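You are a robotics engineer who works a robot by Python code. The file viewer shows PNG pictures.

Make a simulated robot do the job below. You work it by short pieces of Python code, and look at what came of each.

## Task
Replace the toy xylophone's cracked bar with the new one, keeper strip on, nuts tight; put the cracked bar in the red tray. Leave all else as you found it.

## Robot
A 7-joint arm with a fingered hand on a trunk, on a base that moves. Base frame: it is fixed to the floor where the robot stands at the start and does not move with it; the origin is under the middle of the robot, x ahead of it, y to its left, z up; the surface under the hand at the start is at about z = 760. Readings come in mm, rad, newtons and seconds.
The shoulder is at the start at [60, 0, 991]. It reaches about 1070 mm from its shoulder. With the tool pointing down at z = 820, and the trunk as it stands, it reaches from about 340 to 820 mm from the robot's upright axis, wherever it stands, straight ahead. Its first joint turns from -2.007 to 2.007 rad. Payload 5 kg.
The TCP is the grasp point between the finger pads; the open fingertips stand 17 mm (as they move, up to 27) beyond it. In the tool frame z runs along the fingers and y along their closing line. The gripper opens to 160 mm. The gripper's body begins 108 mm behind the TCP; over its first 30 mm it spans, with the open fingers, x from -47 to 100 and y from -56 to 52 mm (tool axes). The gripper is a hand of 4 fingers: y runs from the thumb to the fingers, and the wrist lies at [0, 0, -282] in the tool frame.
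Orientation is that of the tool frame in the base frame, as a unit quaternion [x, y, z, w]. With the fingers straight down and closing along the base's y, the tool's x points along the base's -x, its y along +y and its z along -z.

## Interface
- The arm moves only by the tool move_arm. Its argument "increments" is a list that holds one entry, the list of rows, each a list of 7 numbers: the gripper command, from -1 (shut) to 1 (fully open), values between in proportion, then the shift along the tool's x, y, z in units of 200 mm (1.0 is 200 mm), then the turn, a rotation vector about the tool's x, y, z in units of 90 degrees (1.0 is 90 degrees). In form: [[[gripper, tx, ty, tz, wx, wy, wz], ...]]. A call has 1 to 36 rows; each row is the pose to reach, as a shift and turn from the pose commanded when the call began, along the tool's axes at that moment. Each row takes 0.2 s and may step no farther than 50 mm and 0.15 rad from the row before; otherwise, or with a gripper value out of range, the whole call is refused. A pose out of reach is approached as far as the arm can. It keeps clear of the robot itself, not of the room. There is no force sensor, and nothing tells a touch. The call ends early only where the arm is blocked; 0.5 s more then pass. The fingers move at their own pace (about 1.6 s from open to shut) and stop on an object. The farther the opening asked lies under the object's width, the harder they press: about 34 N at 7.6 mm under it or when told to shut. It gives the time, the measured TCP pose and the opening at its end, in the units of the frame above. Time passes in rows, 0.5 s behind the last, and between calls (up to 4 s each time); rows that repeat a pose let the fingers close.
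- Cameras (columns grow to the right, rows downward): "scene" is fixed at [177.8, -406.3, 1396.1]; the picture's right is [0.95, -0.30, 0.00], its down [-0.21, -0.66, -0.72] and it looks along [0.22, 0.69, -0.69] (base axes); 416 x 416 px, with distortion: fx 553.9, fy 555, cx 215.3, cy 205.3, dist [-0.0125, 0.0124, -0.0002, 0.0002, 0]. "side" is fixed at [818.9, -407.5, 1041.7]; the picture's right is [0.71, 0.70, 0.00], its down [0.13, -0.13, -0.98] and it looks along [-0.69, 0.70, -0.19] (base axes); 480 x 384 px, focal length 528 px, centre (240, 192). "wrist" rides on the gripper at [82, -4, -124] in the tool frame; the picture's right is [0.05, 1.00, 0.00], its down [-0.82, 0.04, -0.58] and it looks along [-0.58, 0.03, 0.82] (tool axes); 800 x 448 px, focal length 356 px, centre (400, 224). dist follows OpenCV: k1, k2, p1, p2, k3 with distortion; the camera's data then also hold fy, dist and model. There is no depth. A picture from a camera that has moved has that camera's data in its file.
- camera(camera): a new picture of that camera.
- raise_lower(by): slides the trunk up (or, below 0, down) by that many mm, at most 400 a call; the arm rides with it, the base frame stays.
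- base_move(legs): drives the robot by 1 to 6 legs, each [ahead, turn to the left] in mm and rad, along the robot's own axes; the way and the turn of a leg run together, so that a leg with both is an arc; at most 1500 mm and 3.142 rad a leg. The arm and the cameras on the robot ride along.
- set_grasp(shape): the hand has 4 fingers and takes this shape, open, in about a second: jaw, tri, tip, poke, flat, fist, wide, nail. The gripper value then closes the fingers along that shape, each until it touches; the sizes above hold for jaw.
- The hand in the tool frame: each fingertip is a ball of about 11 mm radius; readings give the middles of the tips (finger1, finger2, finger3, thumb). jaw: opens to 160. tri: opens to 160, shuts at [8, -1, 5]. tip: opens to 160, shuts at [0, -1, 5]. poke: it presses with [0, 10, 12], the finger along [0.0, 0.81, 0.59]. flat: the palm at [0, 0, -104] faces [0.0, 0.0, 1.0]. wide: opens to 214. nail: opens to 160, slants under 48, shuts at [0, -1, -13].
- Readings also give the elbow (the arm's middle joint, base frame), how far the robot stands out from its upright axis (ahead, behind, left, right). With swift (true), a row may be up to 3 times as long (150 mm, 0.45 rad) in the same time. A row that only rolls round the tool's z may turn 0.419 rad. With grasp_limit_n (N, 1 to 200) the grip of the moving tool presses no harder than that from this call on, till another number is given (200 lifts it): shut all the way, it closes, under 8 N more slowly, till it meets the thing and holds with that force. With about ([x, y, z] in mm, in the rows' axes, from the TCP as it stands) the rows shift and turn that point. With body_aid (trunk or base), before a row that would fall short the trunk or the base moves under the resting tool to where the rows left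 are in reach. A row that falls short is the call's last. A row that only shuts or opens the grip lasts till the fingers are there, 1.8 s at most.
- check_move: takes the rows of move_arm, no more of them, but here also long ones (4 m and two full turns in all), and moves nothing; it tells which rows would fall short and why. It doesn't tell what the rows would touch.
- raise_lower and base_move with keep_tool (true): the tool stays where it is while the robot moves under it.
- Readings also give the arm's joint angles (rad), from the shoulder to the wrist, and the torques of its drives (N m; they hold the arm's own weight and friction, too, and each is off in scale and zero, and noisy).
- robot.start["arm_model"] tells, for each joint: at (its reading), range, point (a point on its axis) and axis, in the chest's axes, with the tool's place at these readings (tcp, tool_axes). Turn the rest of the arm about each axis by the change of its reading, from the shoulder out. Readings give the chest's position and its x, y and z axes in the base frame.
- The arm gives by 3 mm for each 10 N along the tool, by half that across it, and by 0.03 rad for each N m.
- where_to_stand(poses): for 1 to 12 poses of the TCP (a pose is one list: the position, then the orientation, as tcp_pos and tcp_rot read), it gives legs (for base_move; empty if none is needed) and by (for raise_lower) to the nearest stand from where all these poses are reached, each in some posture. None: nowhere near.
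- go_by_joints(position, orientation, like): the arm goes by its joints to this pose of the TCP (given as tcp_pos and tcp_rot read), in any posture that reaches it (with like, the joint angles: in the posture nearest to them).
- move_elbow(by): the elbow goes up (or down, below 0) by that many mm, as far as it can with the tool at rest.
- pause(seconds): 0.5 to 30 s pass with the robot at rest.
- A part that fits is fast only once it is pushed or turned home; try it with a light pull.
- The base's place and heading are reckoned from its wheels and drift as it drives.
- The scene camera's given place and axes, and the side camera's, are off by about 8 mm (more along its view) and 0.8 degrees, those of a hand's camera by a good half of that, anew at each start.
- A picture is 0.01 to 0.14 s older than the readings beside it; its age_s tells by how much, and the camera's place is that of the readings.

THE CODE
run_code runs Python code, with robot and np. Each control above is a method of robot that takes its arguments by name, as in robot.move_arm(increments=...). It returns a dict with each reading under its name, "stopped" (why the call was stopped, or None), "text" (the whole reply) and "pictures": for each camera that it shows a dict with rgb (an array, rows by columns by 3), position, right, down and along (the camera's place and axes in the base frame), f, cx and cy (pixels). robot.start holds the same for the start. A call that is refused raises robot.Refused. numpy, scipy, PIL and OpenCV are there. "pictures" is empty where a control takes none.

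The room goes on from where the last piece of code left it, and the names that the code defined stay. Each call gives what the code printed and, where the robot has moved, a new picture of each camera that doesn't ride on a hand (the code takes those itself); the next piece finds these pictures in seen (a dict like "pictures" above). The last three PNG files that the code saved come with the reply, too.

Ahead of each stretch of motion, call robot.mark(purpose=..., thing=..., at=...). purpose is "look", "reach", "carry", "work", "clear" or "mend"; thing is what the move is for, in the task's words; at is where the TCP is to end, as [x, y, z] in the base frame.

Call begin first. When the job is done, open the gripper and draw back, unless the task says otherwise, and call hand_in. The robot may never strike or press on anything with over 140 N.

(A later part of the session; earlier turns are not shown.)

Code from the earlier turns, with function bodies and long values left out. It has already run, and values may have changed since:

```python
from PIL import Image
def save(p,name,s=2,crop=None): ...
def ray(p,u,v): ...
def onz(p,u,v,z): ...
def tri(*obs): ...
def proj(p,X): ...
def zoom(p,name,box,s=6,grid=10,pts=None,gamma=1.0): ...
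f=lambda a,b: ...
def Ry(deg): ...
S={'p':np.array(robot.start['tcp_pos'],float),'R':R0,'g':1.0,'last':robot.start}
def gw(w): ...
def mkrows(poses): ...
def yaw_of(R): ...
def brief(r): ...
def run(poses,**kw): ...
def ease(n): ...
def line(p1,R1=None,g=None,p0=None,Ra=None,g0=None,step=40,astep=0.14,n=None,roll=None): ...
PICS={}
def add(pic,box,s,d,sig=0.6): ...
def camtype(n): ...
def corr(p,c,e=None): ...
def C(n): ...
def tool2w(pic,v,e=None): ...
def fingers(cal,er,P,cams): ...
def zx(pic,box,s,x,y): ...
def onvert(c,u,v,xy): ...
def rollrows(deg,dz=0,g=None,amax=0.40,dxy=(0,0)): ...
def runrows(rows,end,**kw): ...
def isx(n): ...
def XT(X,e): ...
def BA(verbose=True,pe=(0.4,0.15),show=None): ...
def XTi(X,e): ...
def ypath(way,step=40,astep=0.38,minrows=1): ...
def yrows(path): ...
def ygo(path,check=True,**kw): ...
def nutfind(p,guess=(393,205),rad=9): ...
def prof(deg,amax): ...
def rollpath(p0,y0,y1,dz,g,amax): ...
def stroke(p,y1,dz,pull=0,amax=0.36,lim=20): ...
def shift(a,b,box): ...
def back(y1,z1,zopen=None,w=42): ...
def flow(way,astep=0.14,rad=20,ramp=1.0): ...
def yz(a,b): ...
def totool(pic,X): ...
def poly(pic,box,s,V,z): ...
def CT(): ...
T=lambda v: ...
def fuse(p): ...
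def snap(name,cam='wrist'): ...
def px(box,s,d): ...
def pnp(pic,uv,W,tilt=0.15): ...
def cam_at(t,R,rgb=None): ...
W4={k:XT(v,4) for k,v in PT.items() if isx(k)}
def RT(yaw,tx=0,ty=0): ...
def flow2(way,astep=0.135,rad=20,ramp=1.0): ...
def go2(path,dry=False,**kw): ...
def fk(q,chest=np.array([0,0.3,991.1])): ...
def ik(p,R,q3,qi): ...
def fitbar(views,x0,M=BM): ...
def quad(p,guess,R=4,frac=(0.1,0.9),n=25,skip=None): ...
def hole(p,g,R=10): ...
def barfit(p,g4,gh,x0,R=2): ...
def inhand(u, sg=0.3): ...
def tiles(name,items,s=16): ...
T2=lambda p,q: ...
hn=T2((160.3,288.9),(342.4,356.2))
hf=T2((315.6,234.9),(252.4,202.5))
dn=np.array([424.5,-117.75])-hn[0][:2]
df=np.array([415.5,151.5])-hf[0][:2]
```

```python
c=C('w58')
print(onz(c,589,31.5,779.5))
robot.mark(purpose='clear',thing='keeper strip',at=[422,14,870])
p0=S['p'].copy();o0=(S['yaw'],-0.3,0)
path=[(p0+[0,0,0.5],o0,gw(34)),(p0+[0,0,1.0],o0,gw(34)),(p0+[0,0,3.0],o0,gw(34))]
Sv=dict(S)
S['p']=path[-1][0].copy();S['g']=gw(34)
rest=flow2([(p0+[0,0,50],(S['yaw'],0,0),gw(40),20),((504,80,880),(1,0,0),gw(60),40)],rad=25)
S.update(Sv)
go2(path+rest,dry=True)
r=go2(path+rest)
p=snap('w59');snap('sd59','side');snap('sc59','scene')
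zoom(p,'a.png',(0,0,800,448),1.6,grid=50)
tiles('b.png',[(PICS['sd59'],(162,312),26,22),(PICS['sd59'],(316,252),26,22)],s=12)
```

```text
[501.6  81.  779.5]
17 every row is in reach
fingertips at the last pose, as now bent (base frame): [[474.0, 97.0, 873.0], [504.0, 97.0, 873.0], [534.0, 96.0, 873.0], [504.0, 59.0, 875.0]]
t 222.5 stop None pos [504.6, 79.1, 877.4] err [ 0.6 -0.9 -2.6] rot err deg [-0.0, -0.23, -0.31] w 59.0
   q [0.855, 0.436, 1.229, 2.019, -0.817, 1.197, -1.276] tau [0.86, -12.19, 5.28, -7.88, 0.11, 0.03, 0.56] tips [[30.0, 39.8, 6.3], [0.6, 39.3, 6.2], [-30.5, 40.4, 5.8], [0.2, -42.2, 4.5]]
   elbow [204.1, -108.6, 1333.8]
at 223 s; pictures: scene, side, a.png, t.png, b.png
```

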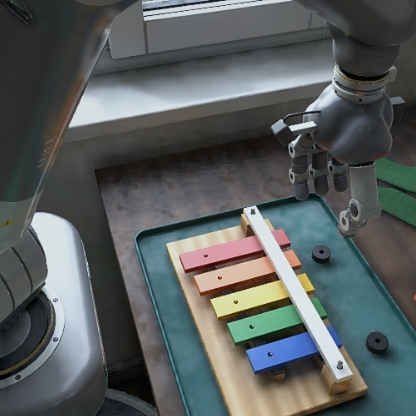

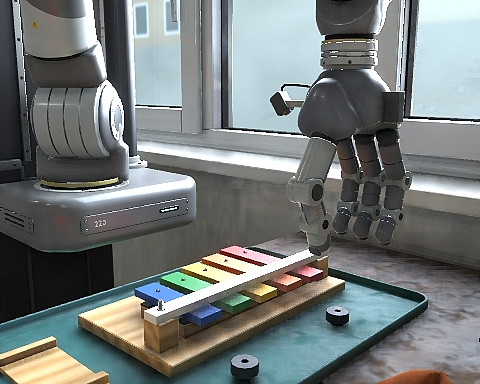

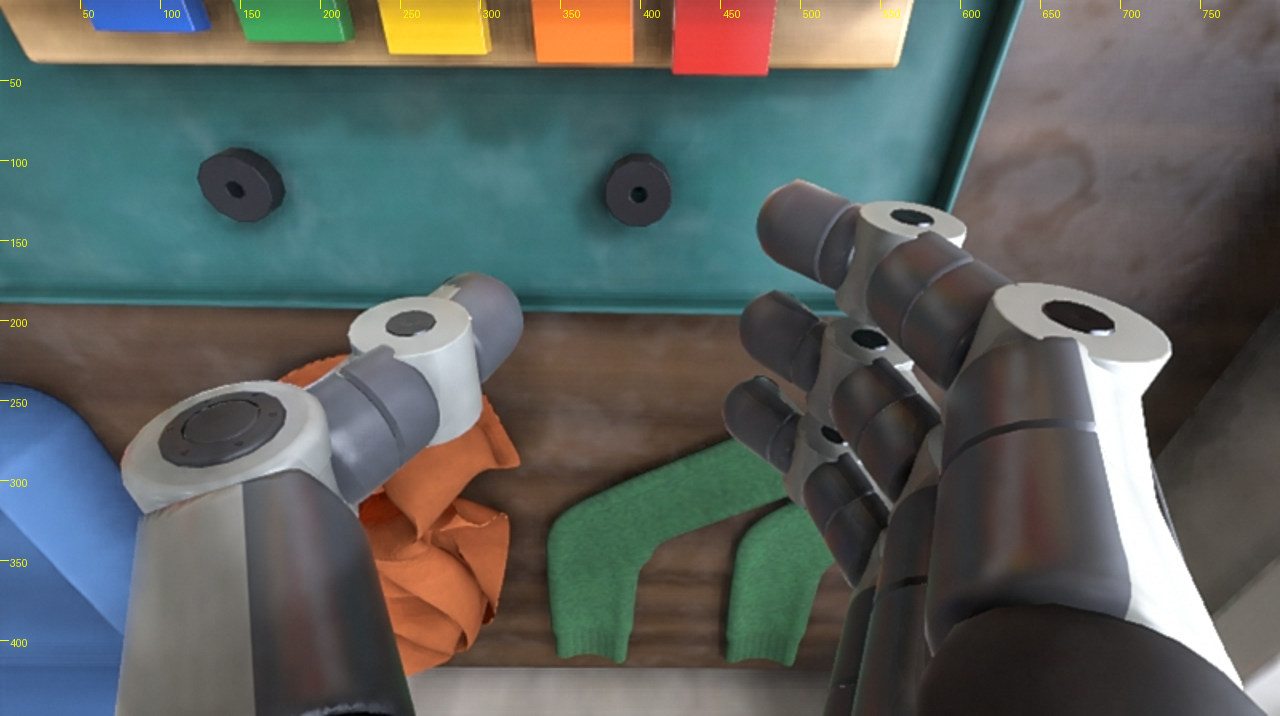

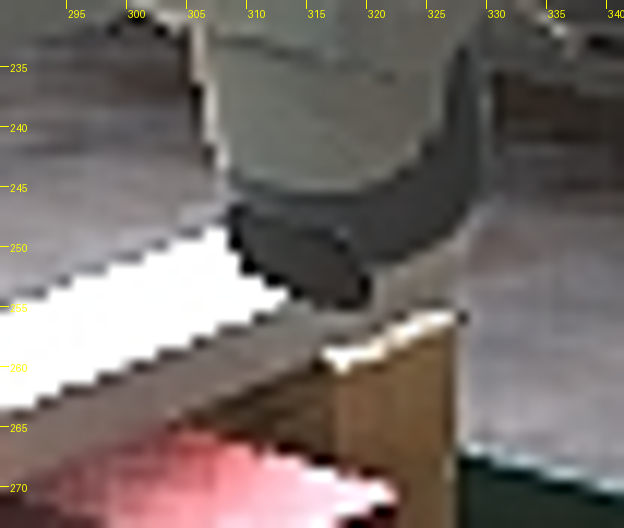

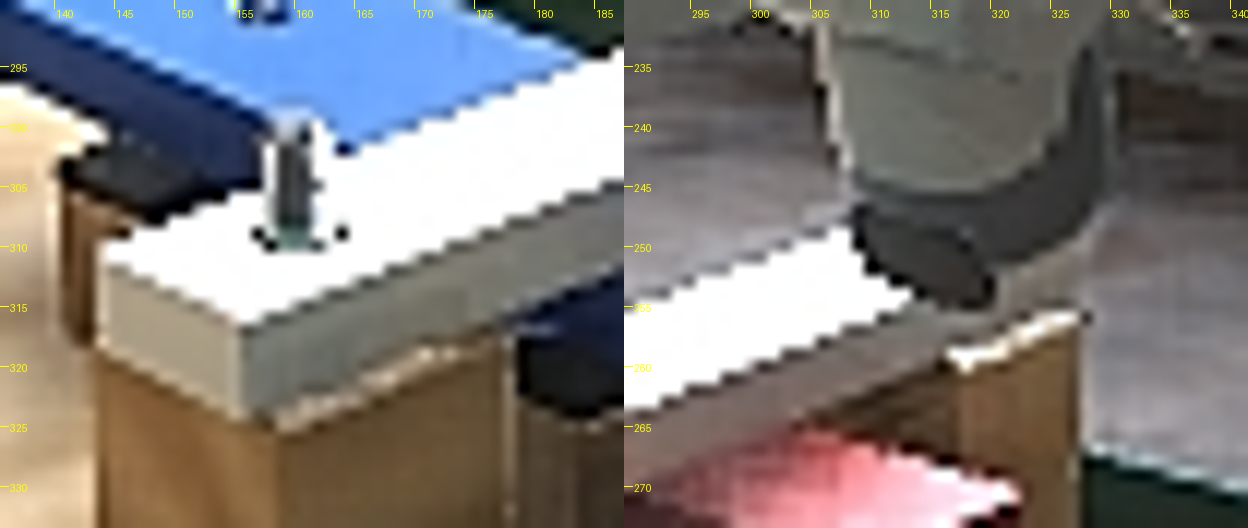

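```python
print('toy shift sc',shift(PICS['sc55'],PICS['sc59'],(215,375,250,398)),shift(PICS['sc55'],PICS['sc59'],(162,235,195,270)),shift(PICS['sc58'],PICS['sc59'],(320,355,372,398)))
print('toy shift sd',shift(PICS['sd55'],PICS['sd59'],(72,300,120,340)),shift(PICS['sd55'],PICS['sd59'],(150,345,200,367)),shift(PICS['sd55'],PICS['sd59'],(320,272,350,295)))
zoom(PICS['w59'],'a.png',(368,88,428,148),16,grid=5,gamma=0.6)
zoom(PICS['w59'],'b.png',(118,86,184,146),16,grid=5,gamma=0.6)
robot.mark(purpose='reach',thing='far nut',at=[503,80,782.5])
r=robot.set_grasp(shape='tip');S['last']=r;S['g']=1.0
print(r['text'][:700])
```

```text
toy shift sc ([0.0, -0.25], 1.0) ([0.0, 0.0], 1.0) ([-0.25, 0.25], 0.97)
toy shift sd ([0.0, 0.0], 1.0) ([0.0, 0.0], 0.98) ([0.0, 0.0], 1.0)
t: 223.4
tcp_pos: [504.6, 79.0, 877.4]
tcp_rot: [0.008, 1.0, 0.0, 0.001]
gripper_width: 160.2
shape: tip
fingertips: [[30.0, 119.0, -10.1], [0.1, 89.9, 6.7], [-30.2, 118.1, -8.8], [-0.3, -88.5, 6.1]]
joint angles: [0.855, 0.435, 1.229, 2.021, -0.815, 1.197, -1.274]
joint torques: [0.55, -11.6, 5.45, -8.12, 0.1, 0.09, 0.52]
elbow: [204.1, -108.6, 1333.8]
trunk travel left (down, up): [-600.0, 390.0]
robot x, y, heading: [1.2, 6.1, -0.002]
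stands out: [560.0, 302.0, 345.0, 345.0]
chest position: [0.4, 0.8, 990.9]
chest axes: [[1.0, 0.0, 0.0], [0.0, 1.0, 0.0], [0.0, 0.0, 1.0]]
at 223 s; pictures: scene, side, a.png, b.png
```

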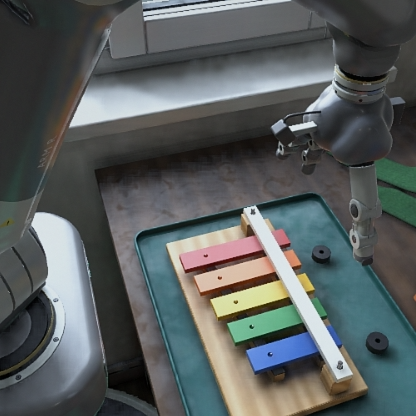

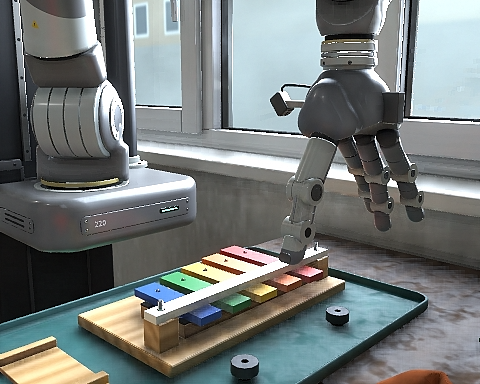

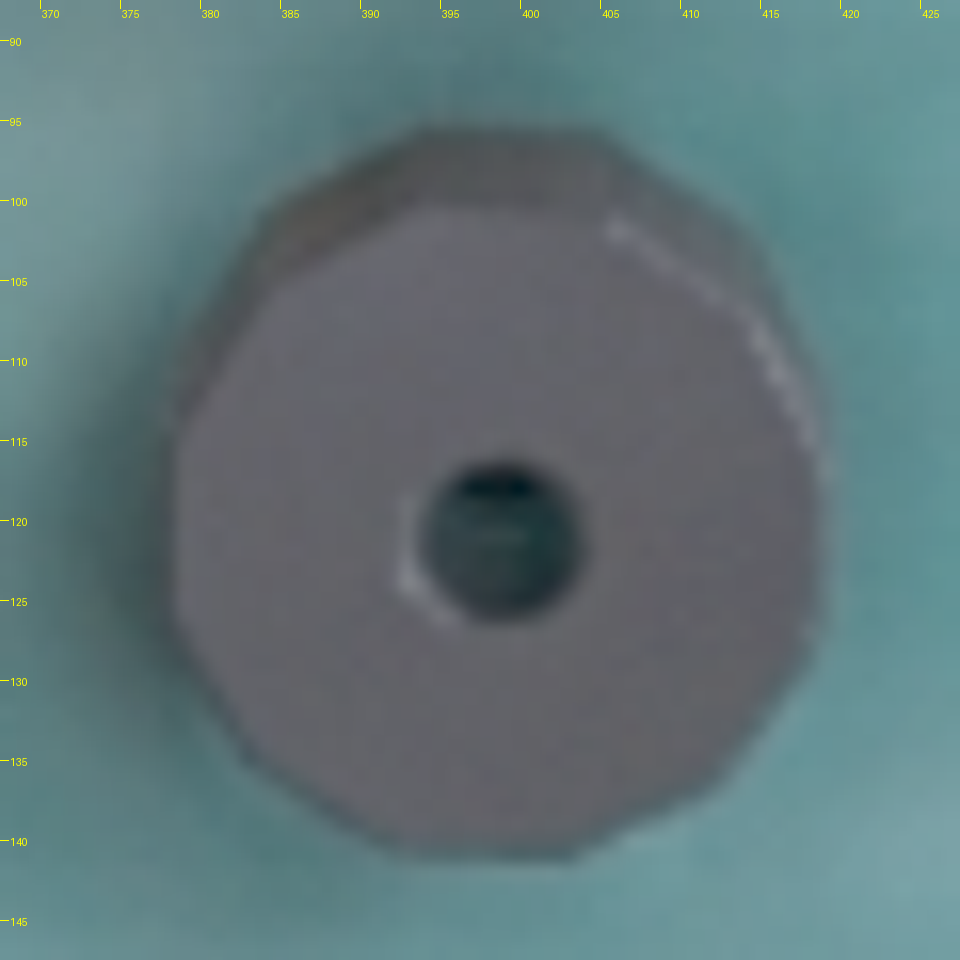

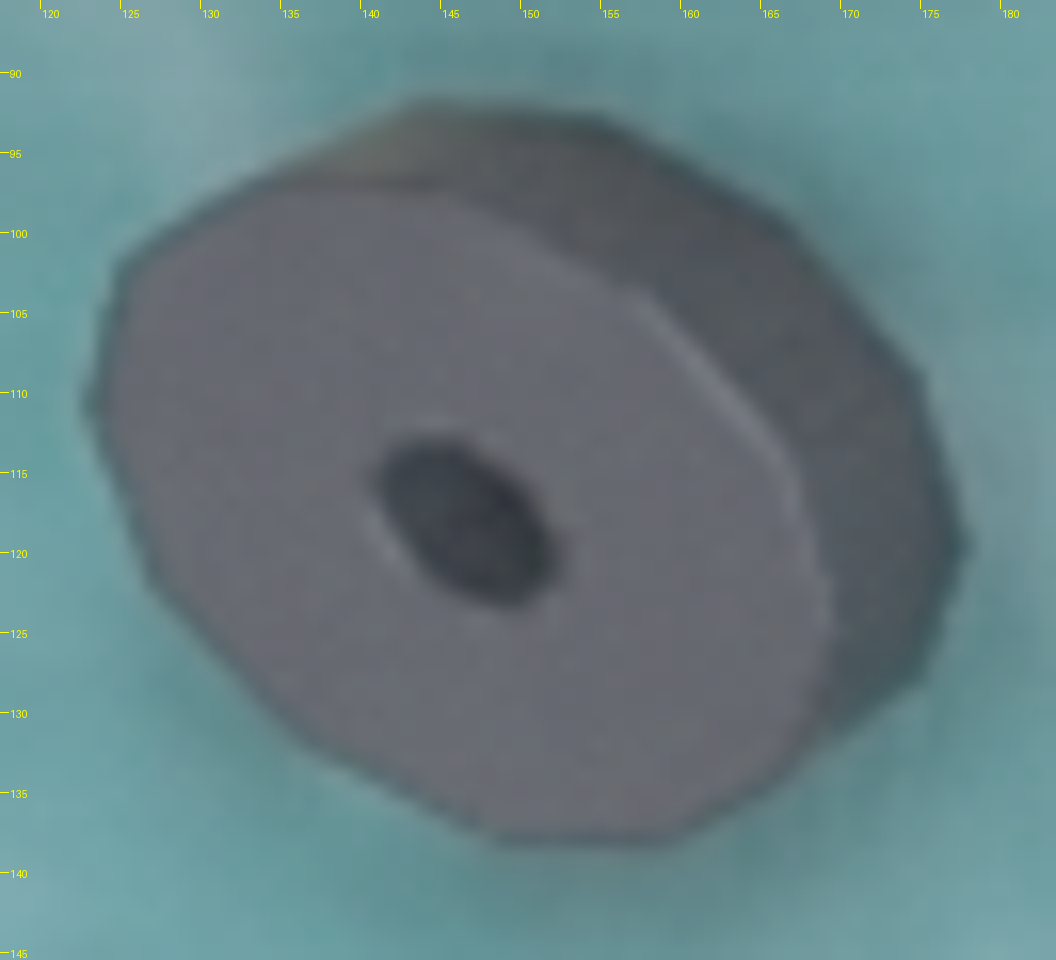

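```python
box=(368,88,428,148)
V=[(412,210),(608,222),(752,320),(826,470),(818,655),(722,785),(572,860),(390,850),(250,760),(174,612),(178,430),(272,293)]
print(poly('w59',box,16,V,779.5), onz(*zx('w59',box,16,500,543),779.5))
box=(118,86,184,146)
V=[(120,265),(272,183),(455,187),(640,290),(788,470),(835,622),(800,757),(675,840),(495,840),(300,740),(150,578),(88,403)]
print(poly('w59',box,16,V,779.5), onz(*zx('w59',box,16,465,522),779.5))
snap('sd60','side');snap('sc60','scene')
tiles('a.png',[(PICS['sd60'],(338,316),18,16),(PICS['sd60'],(244,366),18,16)],s=16)
tiles('b.png',[(PICS['sc60'],(321,254),16,16),(PICS['sc60'],(377,342),16,16)],s=16)
tiles('c.png',[(PICS['sd60'],(317,250),16,16),(PICS['sc60'],(253,212),16,16)],s=16)
```

```text
(array([501.6,  81.9, 779.5]), np.float64(13.583851583535365), np.float64(13.941580670278022)) [501.5  82.  779.5]
(array([505.1, -78.3, 779.5]), np.float64(13.71814412359597), np.float64(13.162742346373959)) [505.2 -78.6 779.5]
at 223 s; pictures: b.png, t.png, c.png
```

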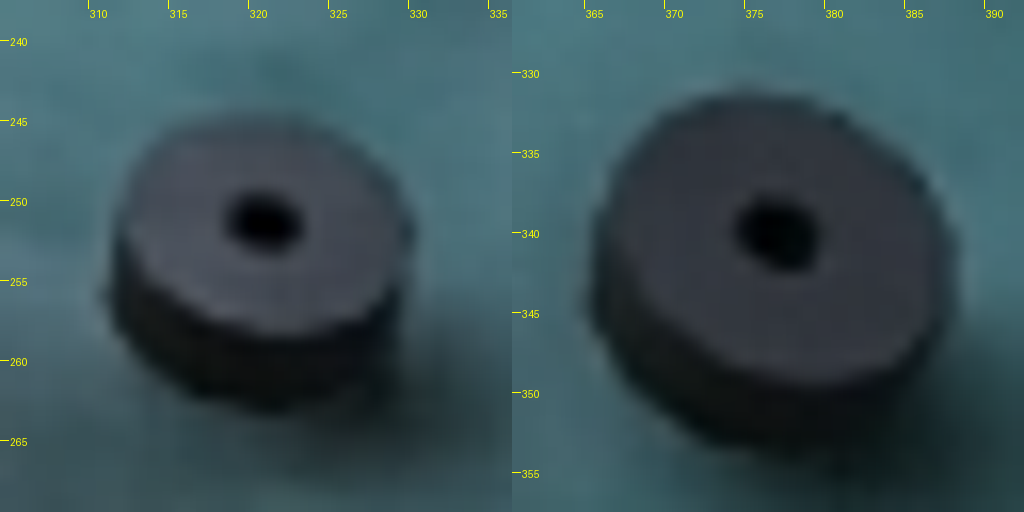

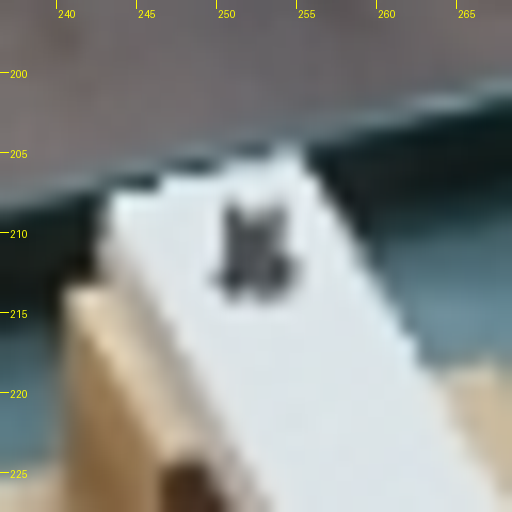

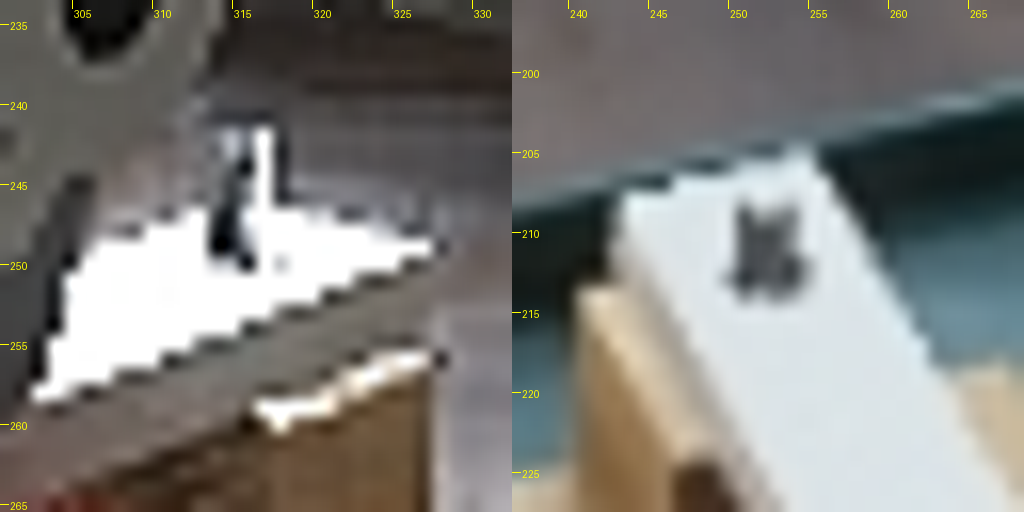

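```python
tiles('d.png',[(PICS['sd60'],(338,316),18,16),(PICS['sd60'],(244,366),18,16)],s=16)
print(onz(C('sc60'),321,251.3,779.5),onz(C('sc60'),377,340,779.5))
print(T2((316,241.5),(252.3,207.5)))
for k,v in PICS.items():
    if k.startswith('w') and 'cp' in v and abs(v['cp'][2]-783)<4: print(k,v['cp'],v['tcp'],nutfind(v))
```

```text
[502.1  82.  779.5] [505.8 -79.1 779.5]
(array([415.8, 151.8, 830.4]), [0.3, 0.3])
w19 [506. -78. 782.] [506.7 -77.3 782.1] (array([396.5, 208. ]), np.uint64(143))
w20 [506.  -78.  781.2] [506.2 -77.8 781.3] (array([397.5, 207. ]), np.uint64(146))
w26 [504.   80.  782.8] [503.9  80.4 782.4] (array([393.5, 206. ]), np.uint64(135))
w27 [504.   80.  782.8] [503.9  80.3 782.5] (array([392.5, 205.5]), np.uint64(137))
w41 [ 451.2 -172.   784.2] [ 451.7 -171.8  783.6] (array([393., 214.]), np.uint64(211))
w43 [ 450.8 -166.9  780.8] [ 450.5 -166.3  780.9] (array([381. , 199.5]), np.uint64(32))
w44 [ 451.1 -167.3  780.1] [ 451.9 -167.1  780.5] (array([391.5, 205. ]), np.uint64(28))
w47 [ 438.1 -166.8  780.6] [ 438.8 -166.6  781.5] (array([386.5, 197. ]), np.uint64(124))
at 223 s; pictures: t.png, d.png
```

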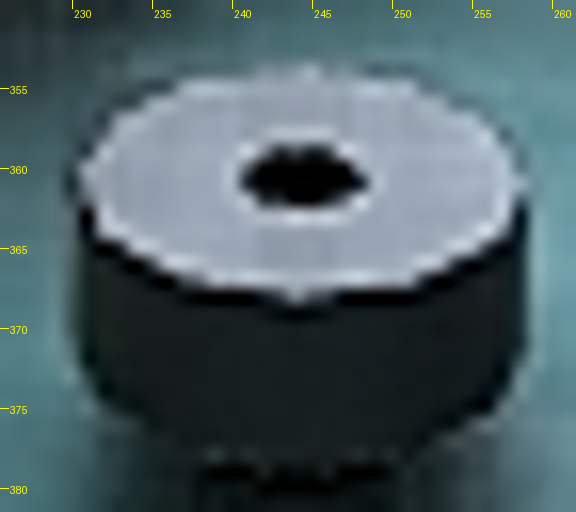

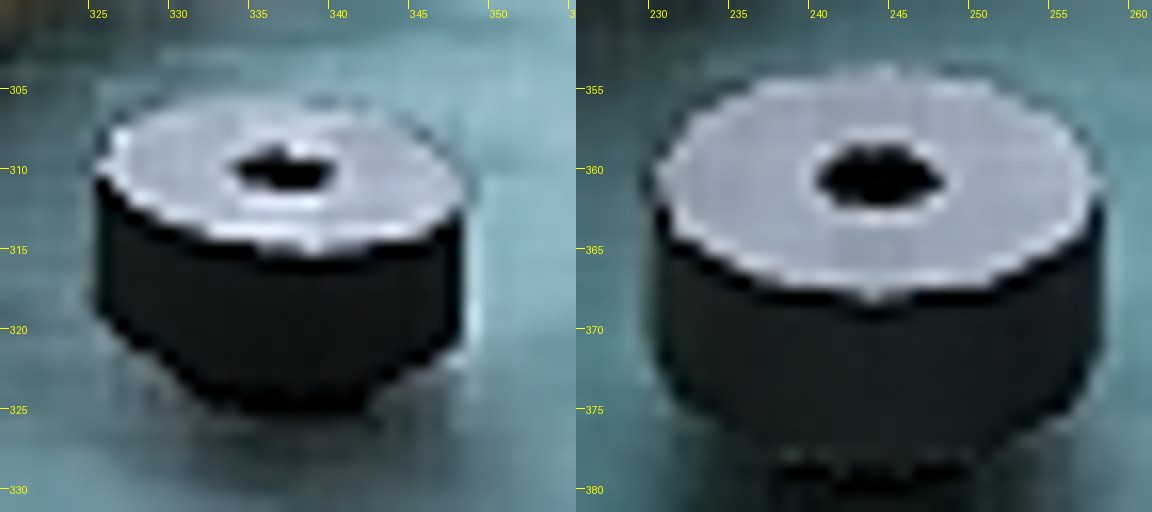

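```python
ct=CT()
for uv in [(393.5,206),(392.5,205.5),(396.5,208)]:
    print(uv,[onz(ct,*uv,z).round(2).tolist() for z in (2,3,4)])
print(proj(ct,[0,0,3]))
robot.mark(purpose='reach',thing='far nut',at=[502,81.8,782.8])
path=flow([((502,81.8,812),1,gw(44),14),((502,81.8,782.8),1,gw(42),10)],rad=5)
for q in path: print(q[0].round(1),round(q[2],2))
r=ygo(path)
p=snap('w61');print(nutfind(p))
zoom(p,'a.png',(300,130,500,280),6,grid=10,gamma=0.7,pts=[(393.5,206)])
```

```text
(393.5, 206) [[0.9, -0.28, 2.0], [0.26, -0.26, 3.0], [-0.37, -0.24, 4.0]]
(392.5, 205.5) [[1.13, -0.71, 2.0], [0.5, -0.7, 3.0], [-0.14, -0.68, 4.0]]
(396.5, 208) [[-0.05, 1.04, 2.0], [-0.69, 1.07, 3.0], [-1.34, 1.1, 4.0]]
[394.1 206.5]
[503.8  80.2 873.2] 0.86
[503.4  80.5 859.6] 0.57
[503.   80.9 846.1] 0.28
[502.6  81.3 832.5] -0.01
[502.2  81.6 818.9] -0.3
[502.   81.8 807.1] -0.45
[502.   81.8 797.4] -0.46
[502.   81.8 787.7] -0.47
[502.   81.8 782.8] -0.47
t 225.7 stop None pos [502.3, 82.1, 781.5] err [ 0.3  0.3 -1.3] rot err deg [0.0, 0.0, 0.03] w 48.6
   q [0.691, 0.588, 1.045, 2.105, -0.958, 0.986, -1.038] tau [1.19, -15.29, 6.04, -5.38, 0.05, 0.13, 0.54] tips [[29.6, 123.1, -13.3], [0.7, 31.5, 6.3], [-30.4, 124.8, -15.0], [-0.8, -39.2, 3.8]]
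(array([393.5, 205. ]), np.uint64(141))
at 226 s; pictures: scene, side, a.png
```

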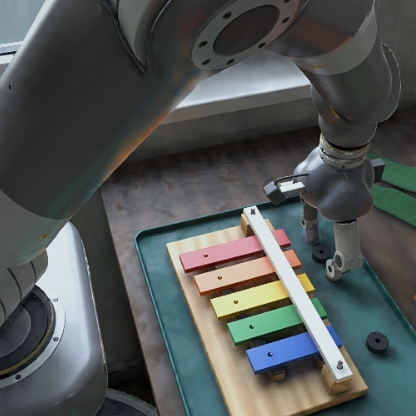

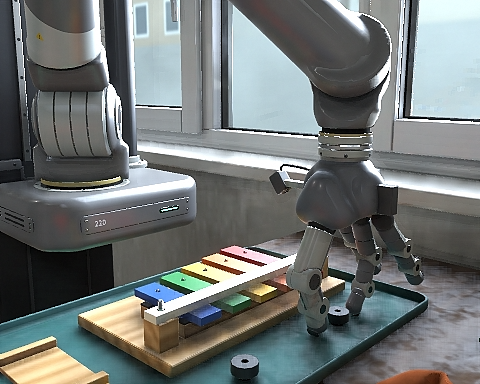

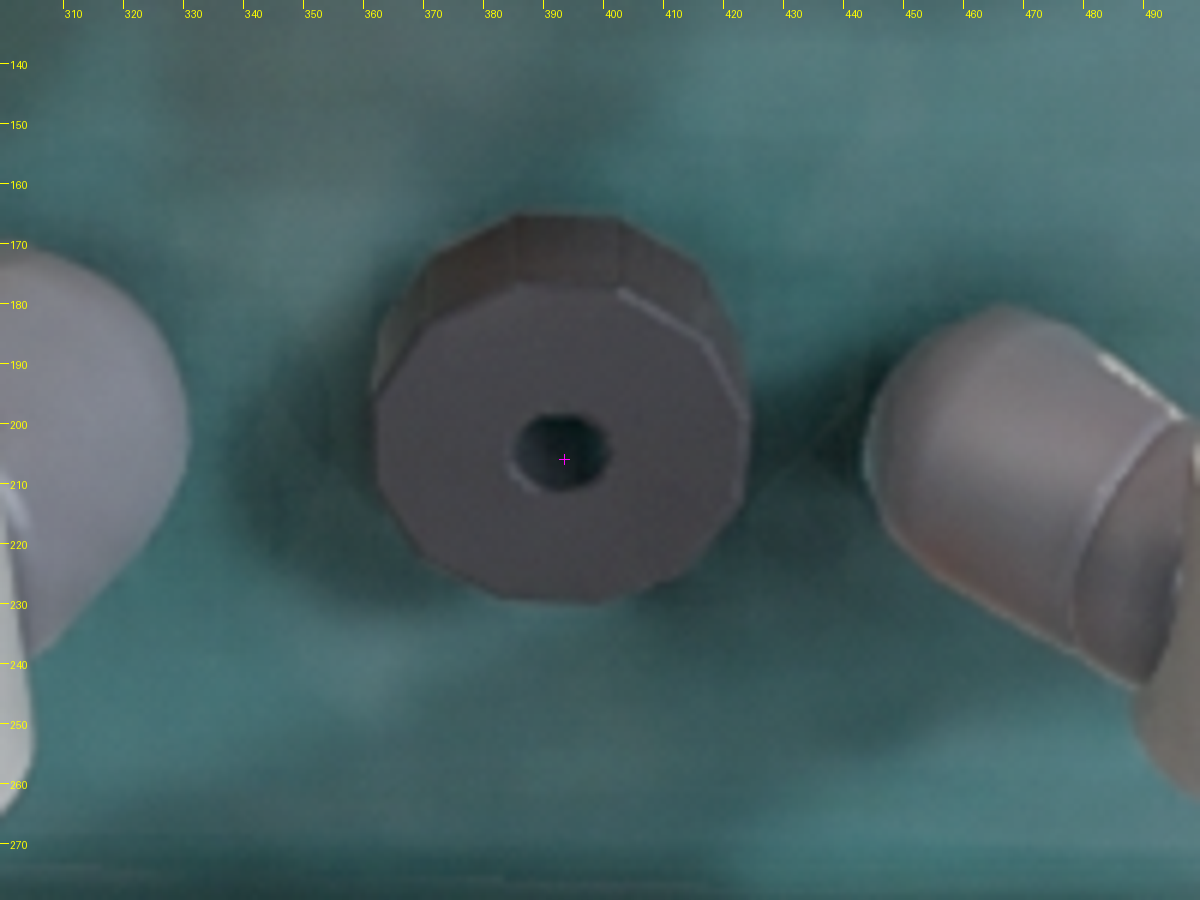

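```python
p0=np.array([502,81.8,783.3])
r=ygo([(p0,1,gw(36)),(p0,1,-1.0)]+[(p0,1,-1.0)]*2,grasp_limit_n=20)
p=snap('w62');print(nutfind(p))
zoom(p,'a.png',(300,130,500,280),6,grid=10,gamma=0.7,pts=[(393.5,206)])
```

```text
t 226.9 stop None pos [502.3, 81.8, 781.6] err [ 0.3  0.  -1.7] rot err deg [0.0, 0.0, -0.08] w 29.6
   q [0.691, 0.586, 1.045, 2.105, -0.96, 0.988, -1.038] tau [0.78, -15.27, 6.51, -6.02, 0.15, 0.15, 0.47] tips [[30.2, 103.1, 2.2], [0.2, 15.1, 3.6], [-29.6, 98.9, 3.5], [0.9, -30.0, 2.7]]
(array([392.5, 209. ]), np.uint64(108))
at 227 s; pictures: scene, side, a.png
```

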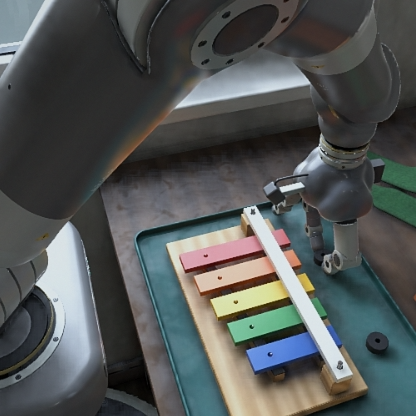

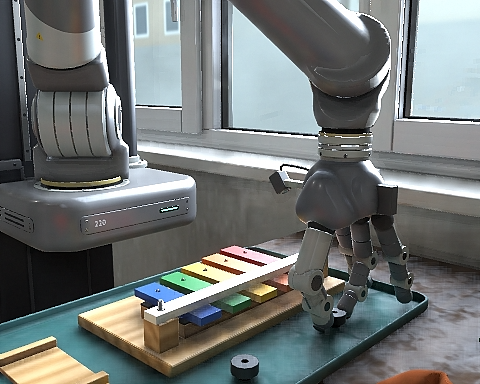

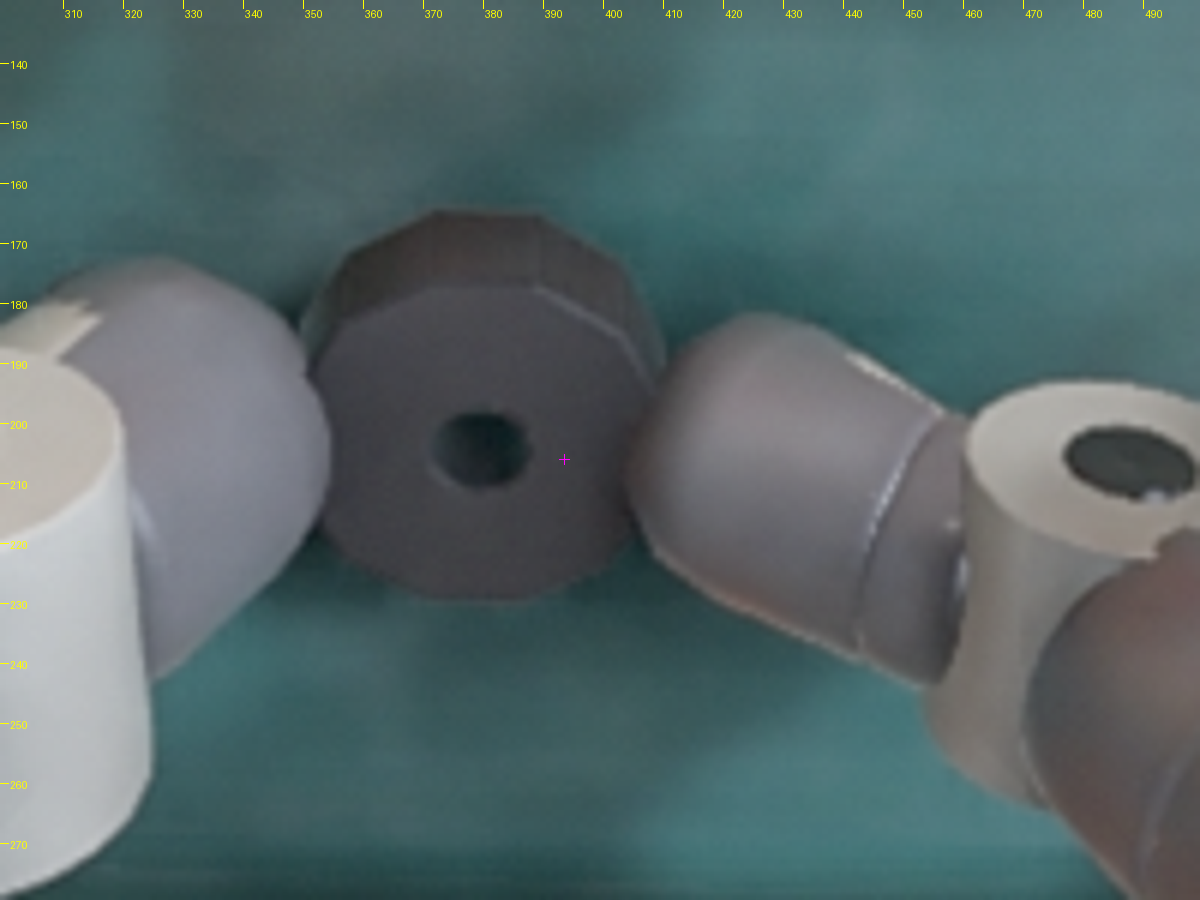

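```python
p=snap('w62b');
ims=[]
for k in ['w18','w19','w25','w26','w62b']:
    if k in PICS:
        zoom(PICS[k],'/tmp/t%s.png'%k,(310,150,480,260),3.5,grid=10,gamma=0.7);ims.append(Image.open('/tmp/t%s.png'%k).copy())
        print(k,PICS[k]['cp'],PICS[k]['tcp'],[kk for kk in PICS[k].keys()][:30] if k=='w26' else '')
im=Image.new('RGB',(ims[0].width*2,ims[0].height*3))
for i,x in enumerate(ims): im.paste(x,((i%2)*x.width,(i//2)*x.height))
im.save('a.png')
snap('sd62','side')
tiles('b.png',[(PICS['sd62'],(335,312),32,26),(PICS['sd26'] if 'sd26' in PICS else PICS['sd60'],(335,312),32,26)],s=9)
```

```text
w18 [ 425.  -117.3  848.8] [ 425.5 -117.1  848.1] 
w19 [506. -78. 782.] [506.7 -77.3 782.1] 
w25 [415.3 152.  842.2] [415.3 152.2 841.6] 
w26 [504.   80.  782.8] [503.9  80.4 782.4] ['position', 'right', 'down', 'along', 'f', 'cx', 'cy', 'age_s', 'rgb', 'tcp', 'rot', 'cp', 'cR', 'tips', 'fused']
w62b [502.   81.8 783.3] [502.5  81.8 782.5]
at 227 s; pictures: a.png, t.png, b.png
```

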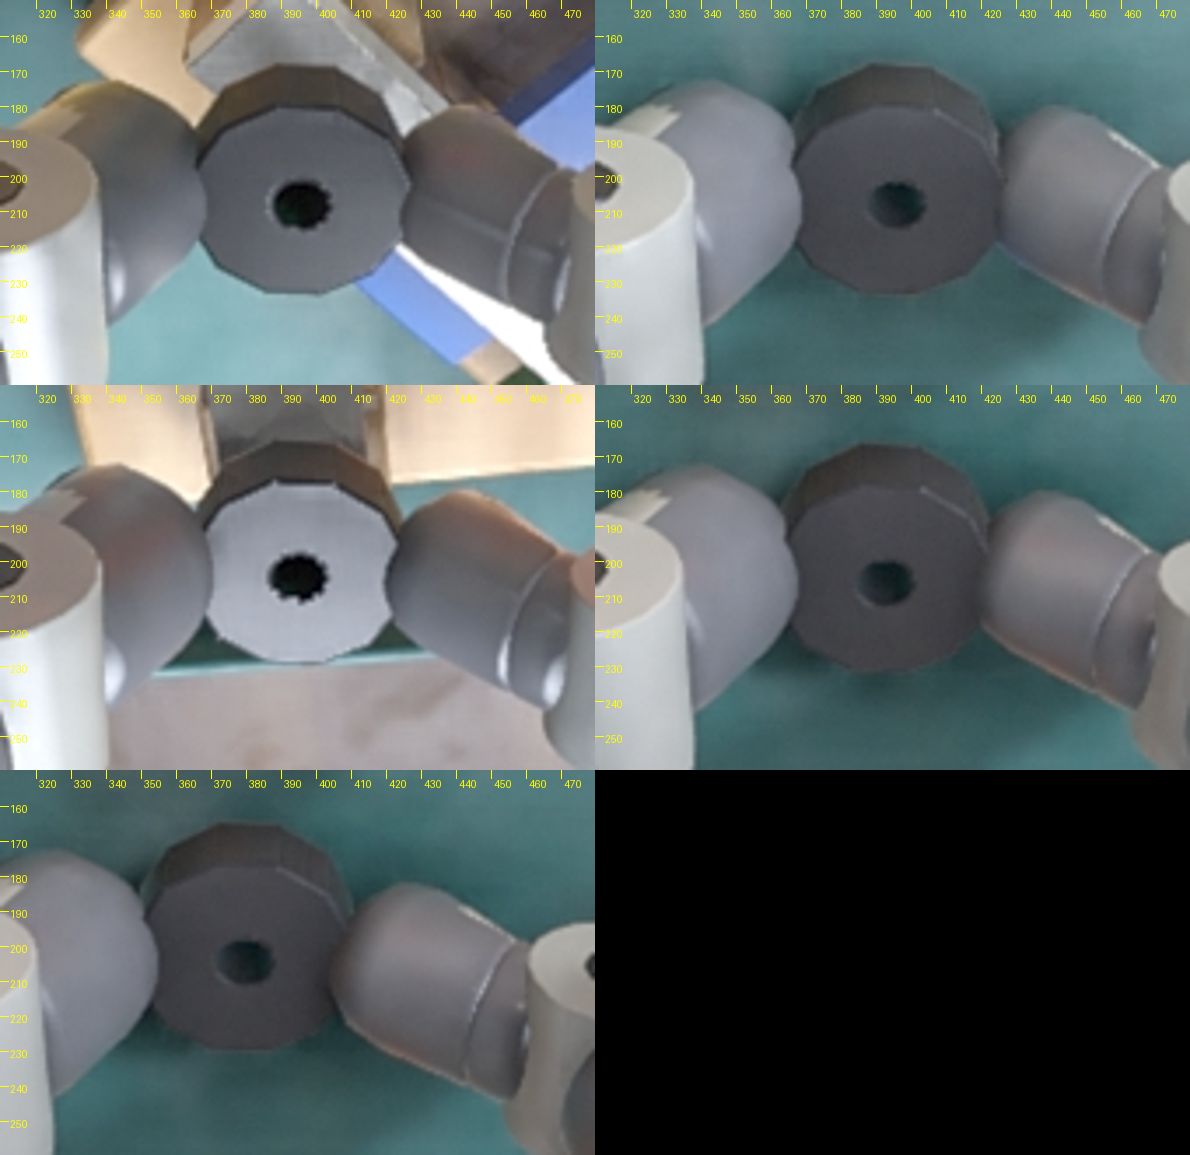

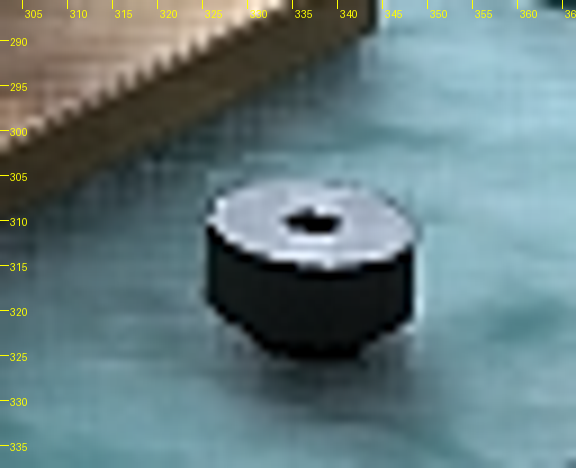

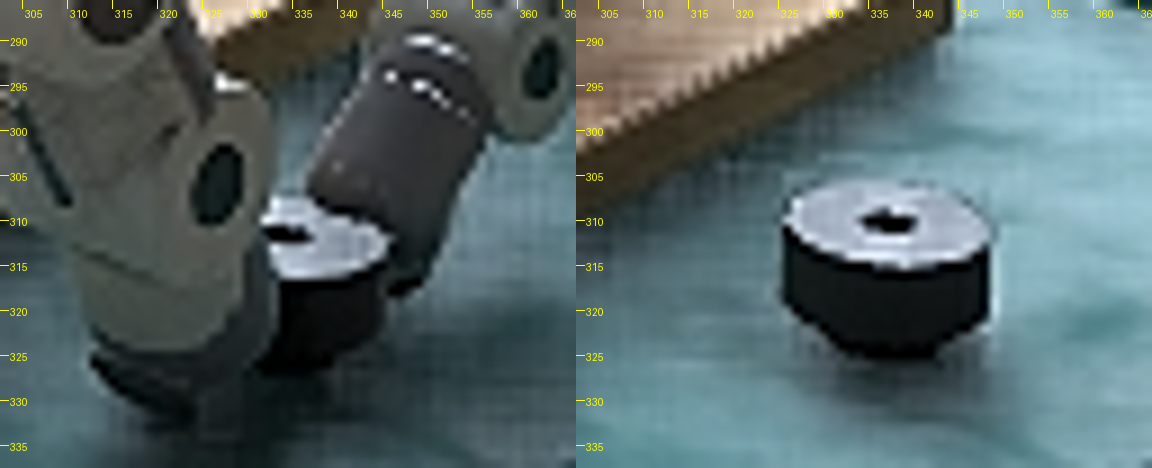

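```python
robot.mark(purpose='carry',thing='far nut',at=[415.6,151.8,845])
path=flow([((502,81.8,797),1,-1,7),((492,90,862),-8,-1,22),((415.6,151.8,862),-83,-1,30)],rad=18)
print(len(path))
r=ygo(path)
p=snap('w63');print(nutfind(p));snap('sd63','side');snap('sc63','scene')
zoom(p,'a.png',(280,90,510,280),5,grid=10,gamma=0.8,pts=[(393.5,206)])
tiles('b.png',[(PICS['sd63'],(316,232),28,30),(PICS['sc63'],(253,198),28,30)],s=11)
```

```text
15
t 230.4 stop None pos [416.7, 152.5, 862.0] err [1.1 0.7 0. ] rot err deg [-0.4, 0.11, 0.22] w 27.9
   q [0.915, 0.576, 1.576, 2.22, -1.018, 1.229, -2.306] tau [0.34, -8.42, 6.58, -7.27, 0.12, 0.18, 0.53] tips [[30.2, 103.1, 2.2], [-0.5, 13.5, 3.4], [-29.6, 98.9, 3.5], [0.4, -30.3, 3.7]]
(array([393. , 202.5]), np.uint64(150))
at 230 s; pictures: scene, side, a.png, t.png, b.png
```

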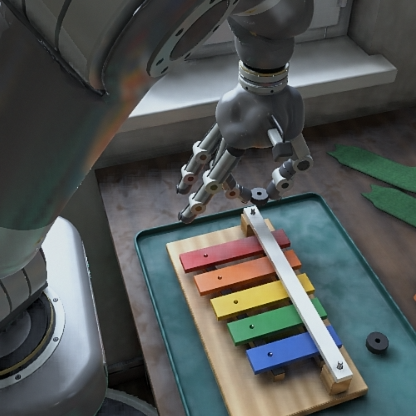

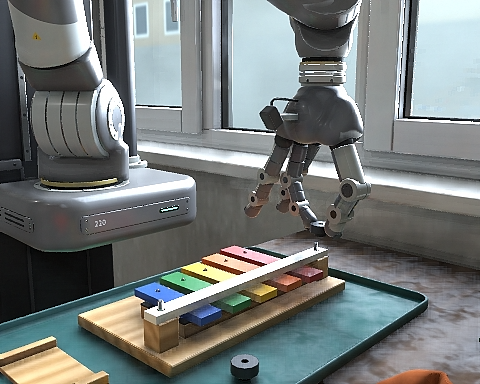

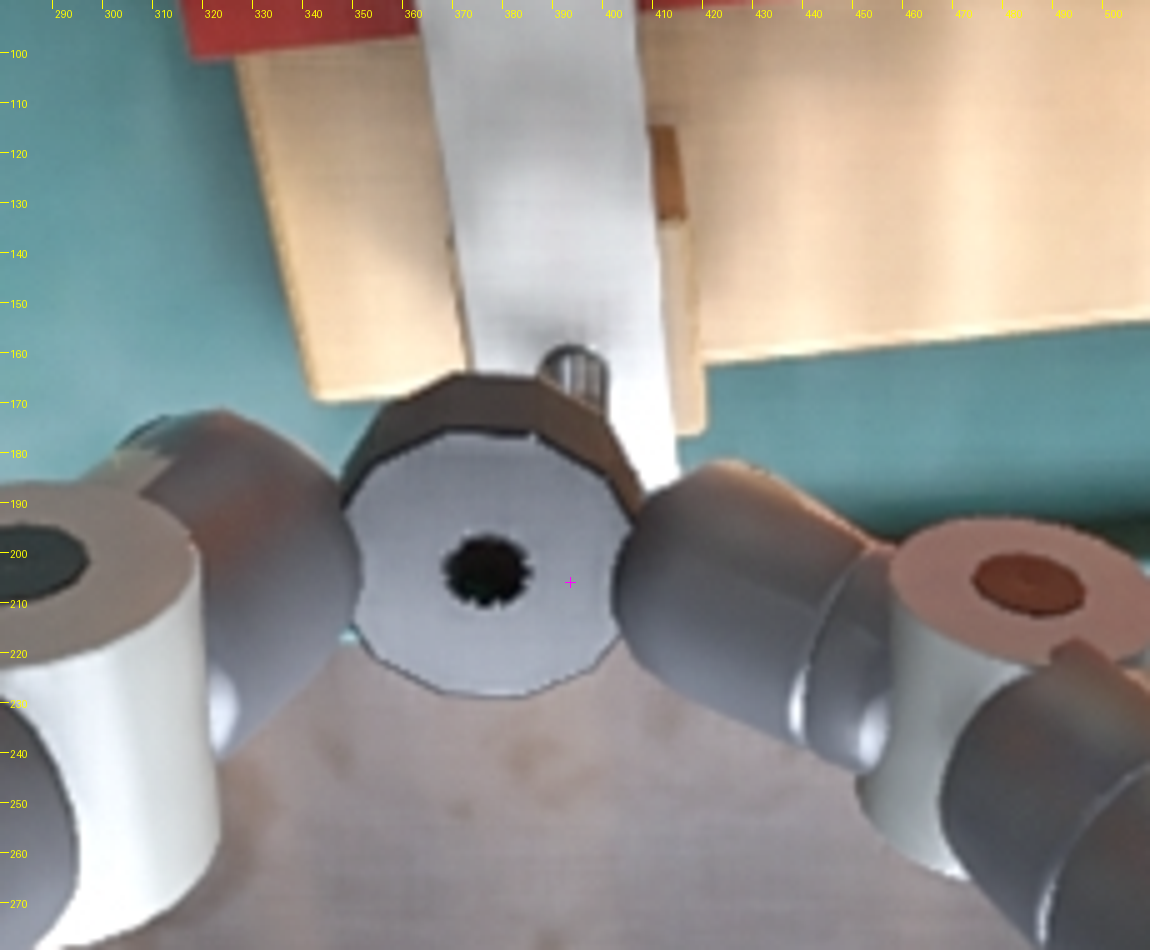

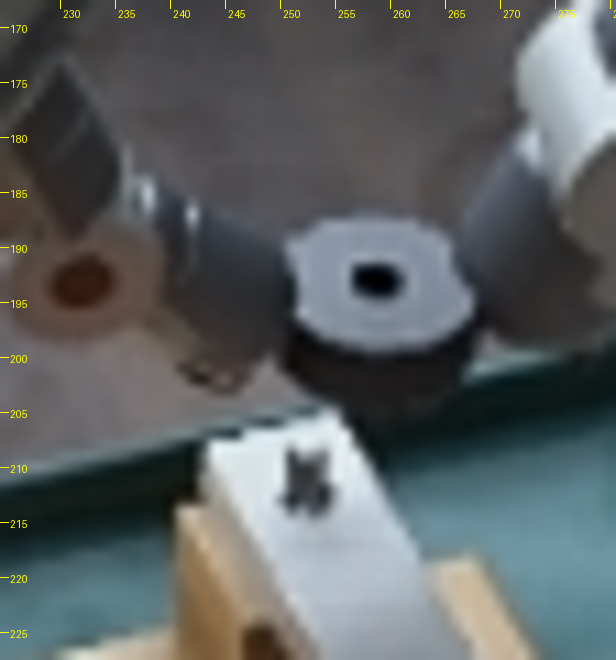

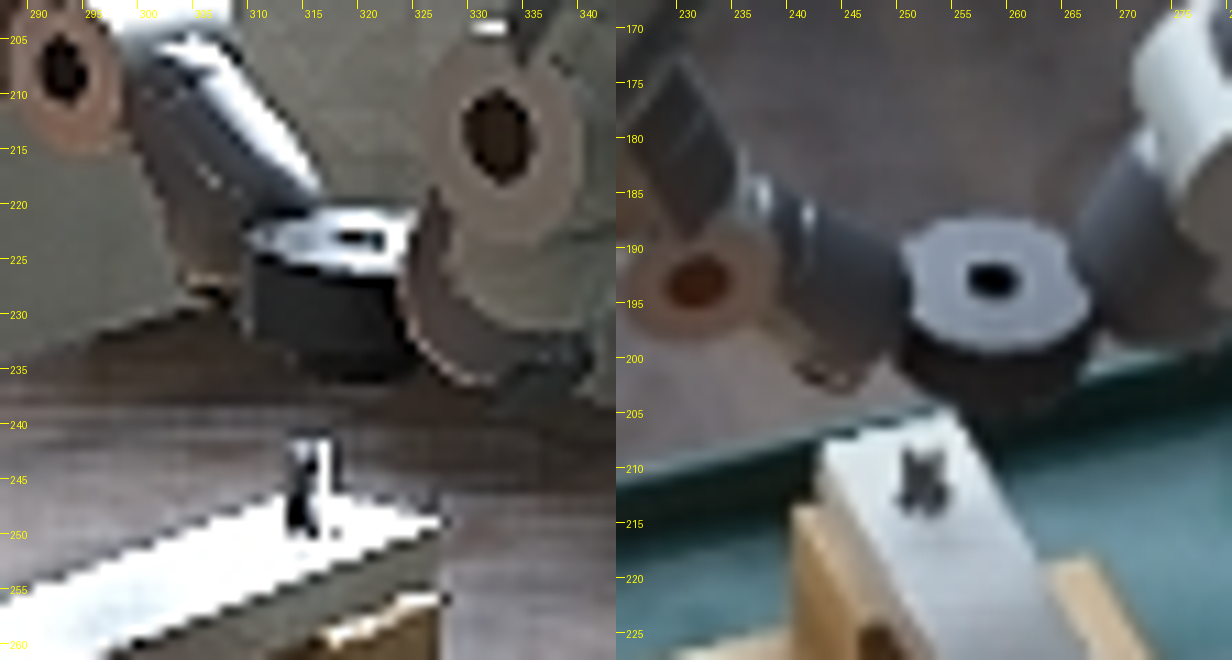

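```python
print(T2((319.7,223.1),(258.7,193.0)), T2((316,241.5),(252.3,207.5)))
p=PICS['w63'];print(p['tcp'],np.degrees((p['rot']*p['cR'].inv()).as_rotvec()))
zoom(p,'a.png',(340,150,420,236),12,grid=5,gamma=0.7)
zoom(p,'b.png',(0,0,800,448),1.6,grid=50)
```

```text
(array([423.1, 149.5, 858.6]), [0.3, 0.3]) (array([415.8, 151.8, 830.4]), [0.3, 0.3])
[416.  152.4 861.8] [-0.1  0.2 -0.1]
at 230 s; pictures: a.png, b.png
```

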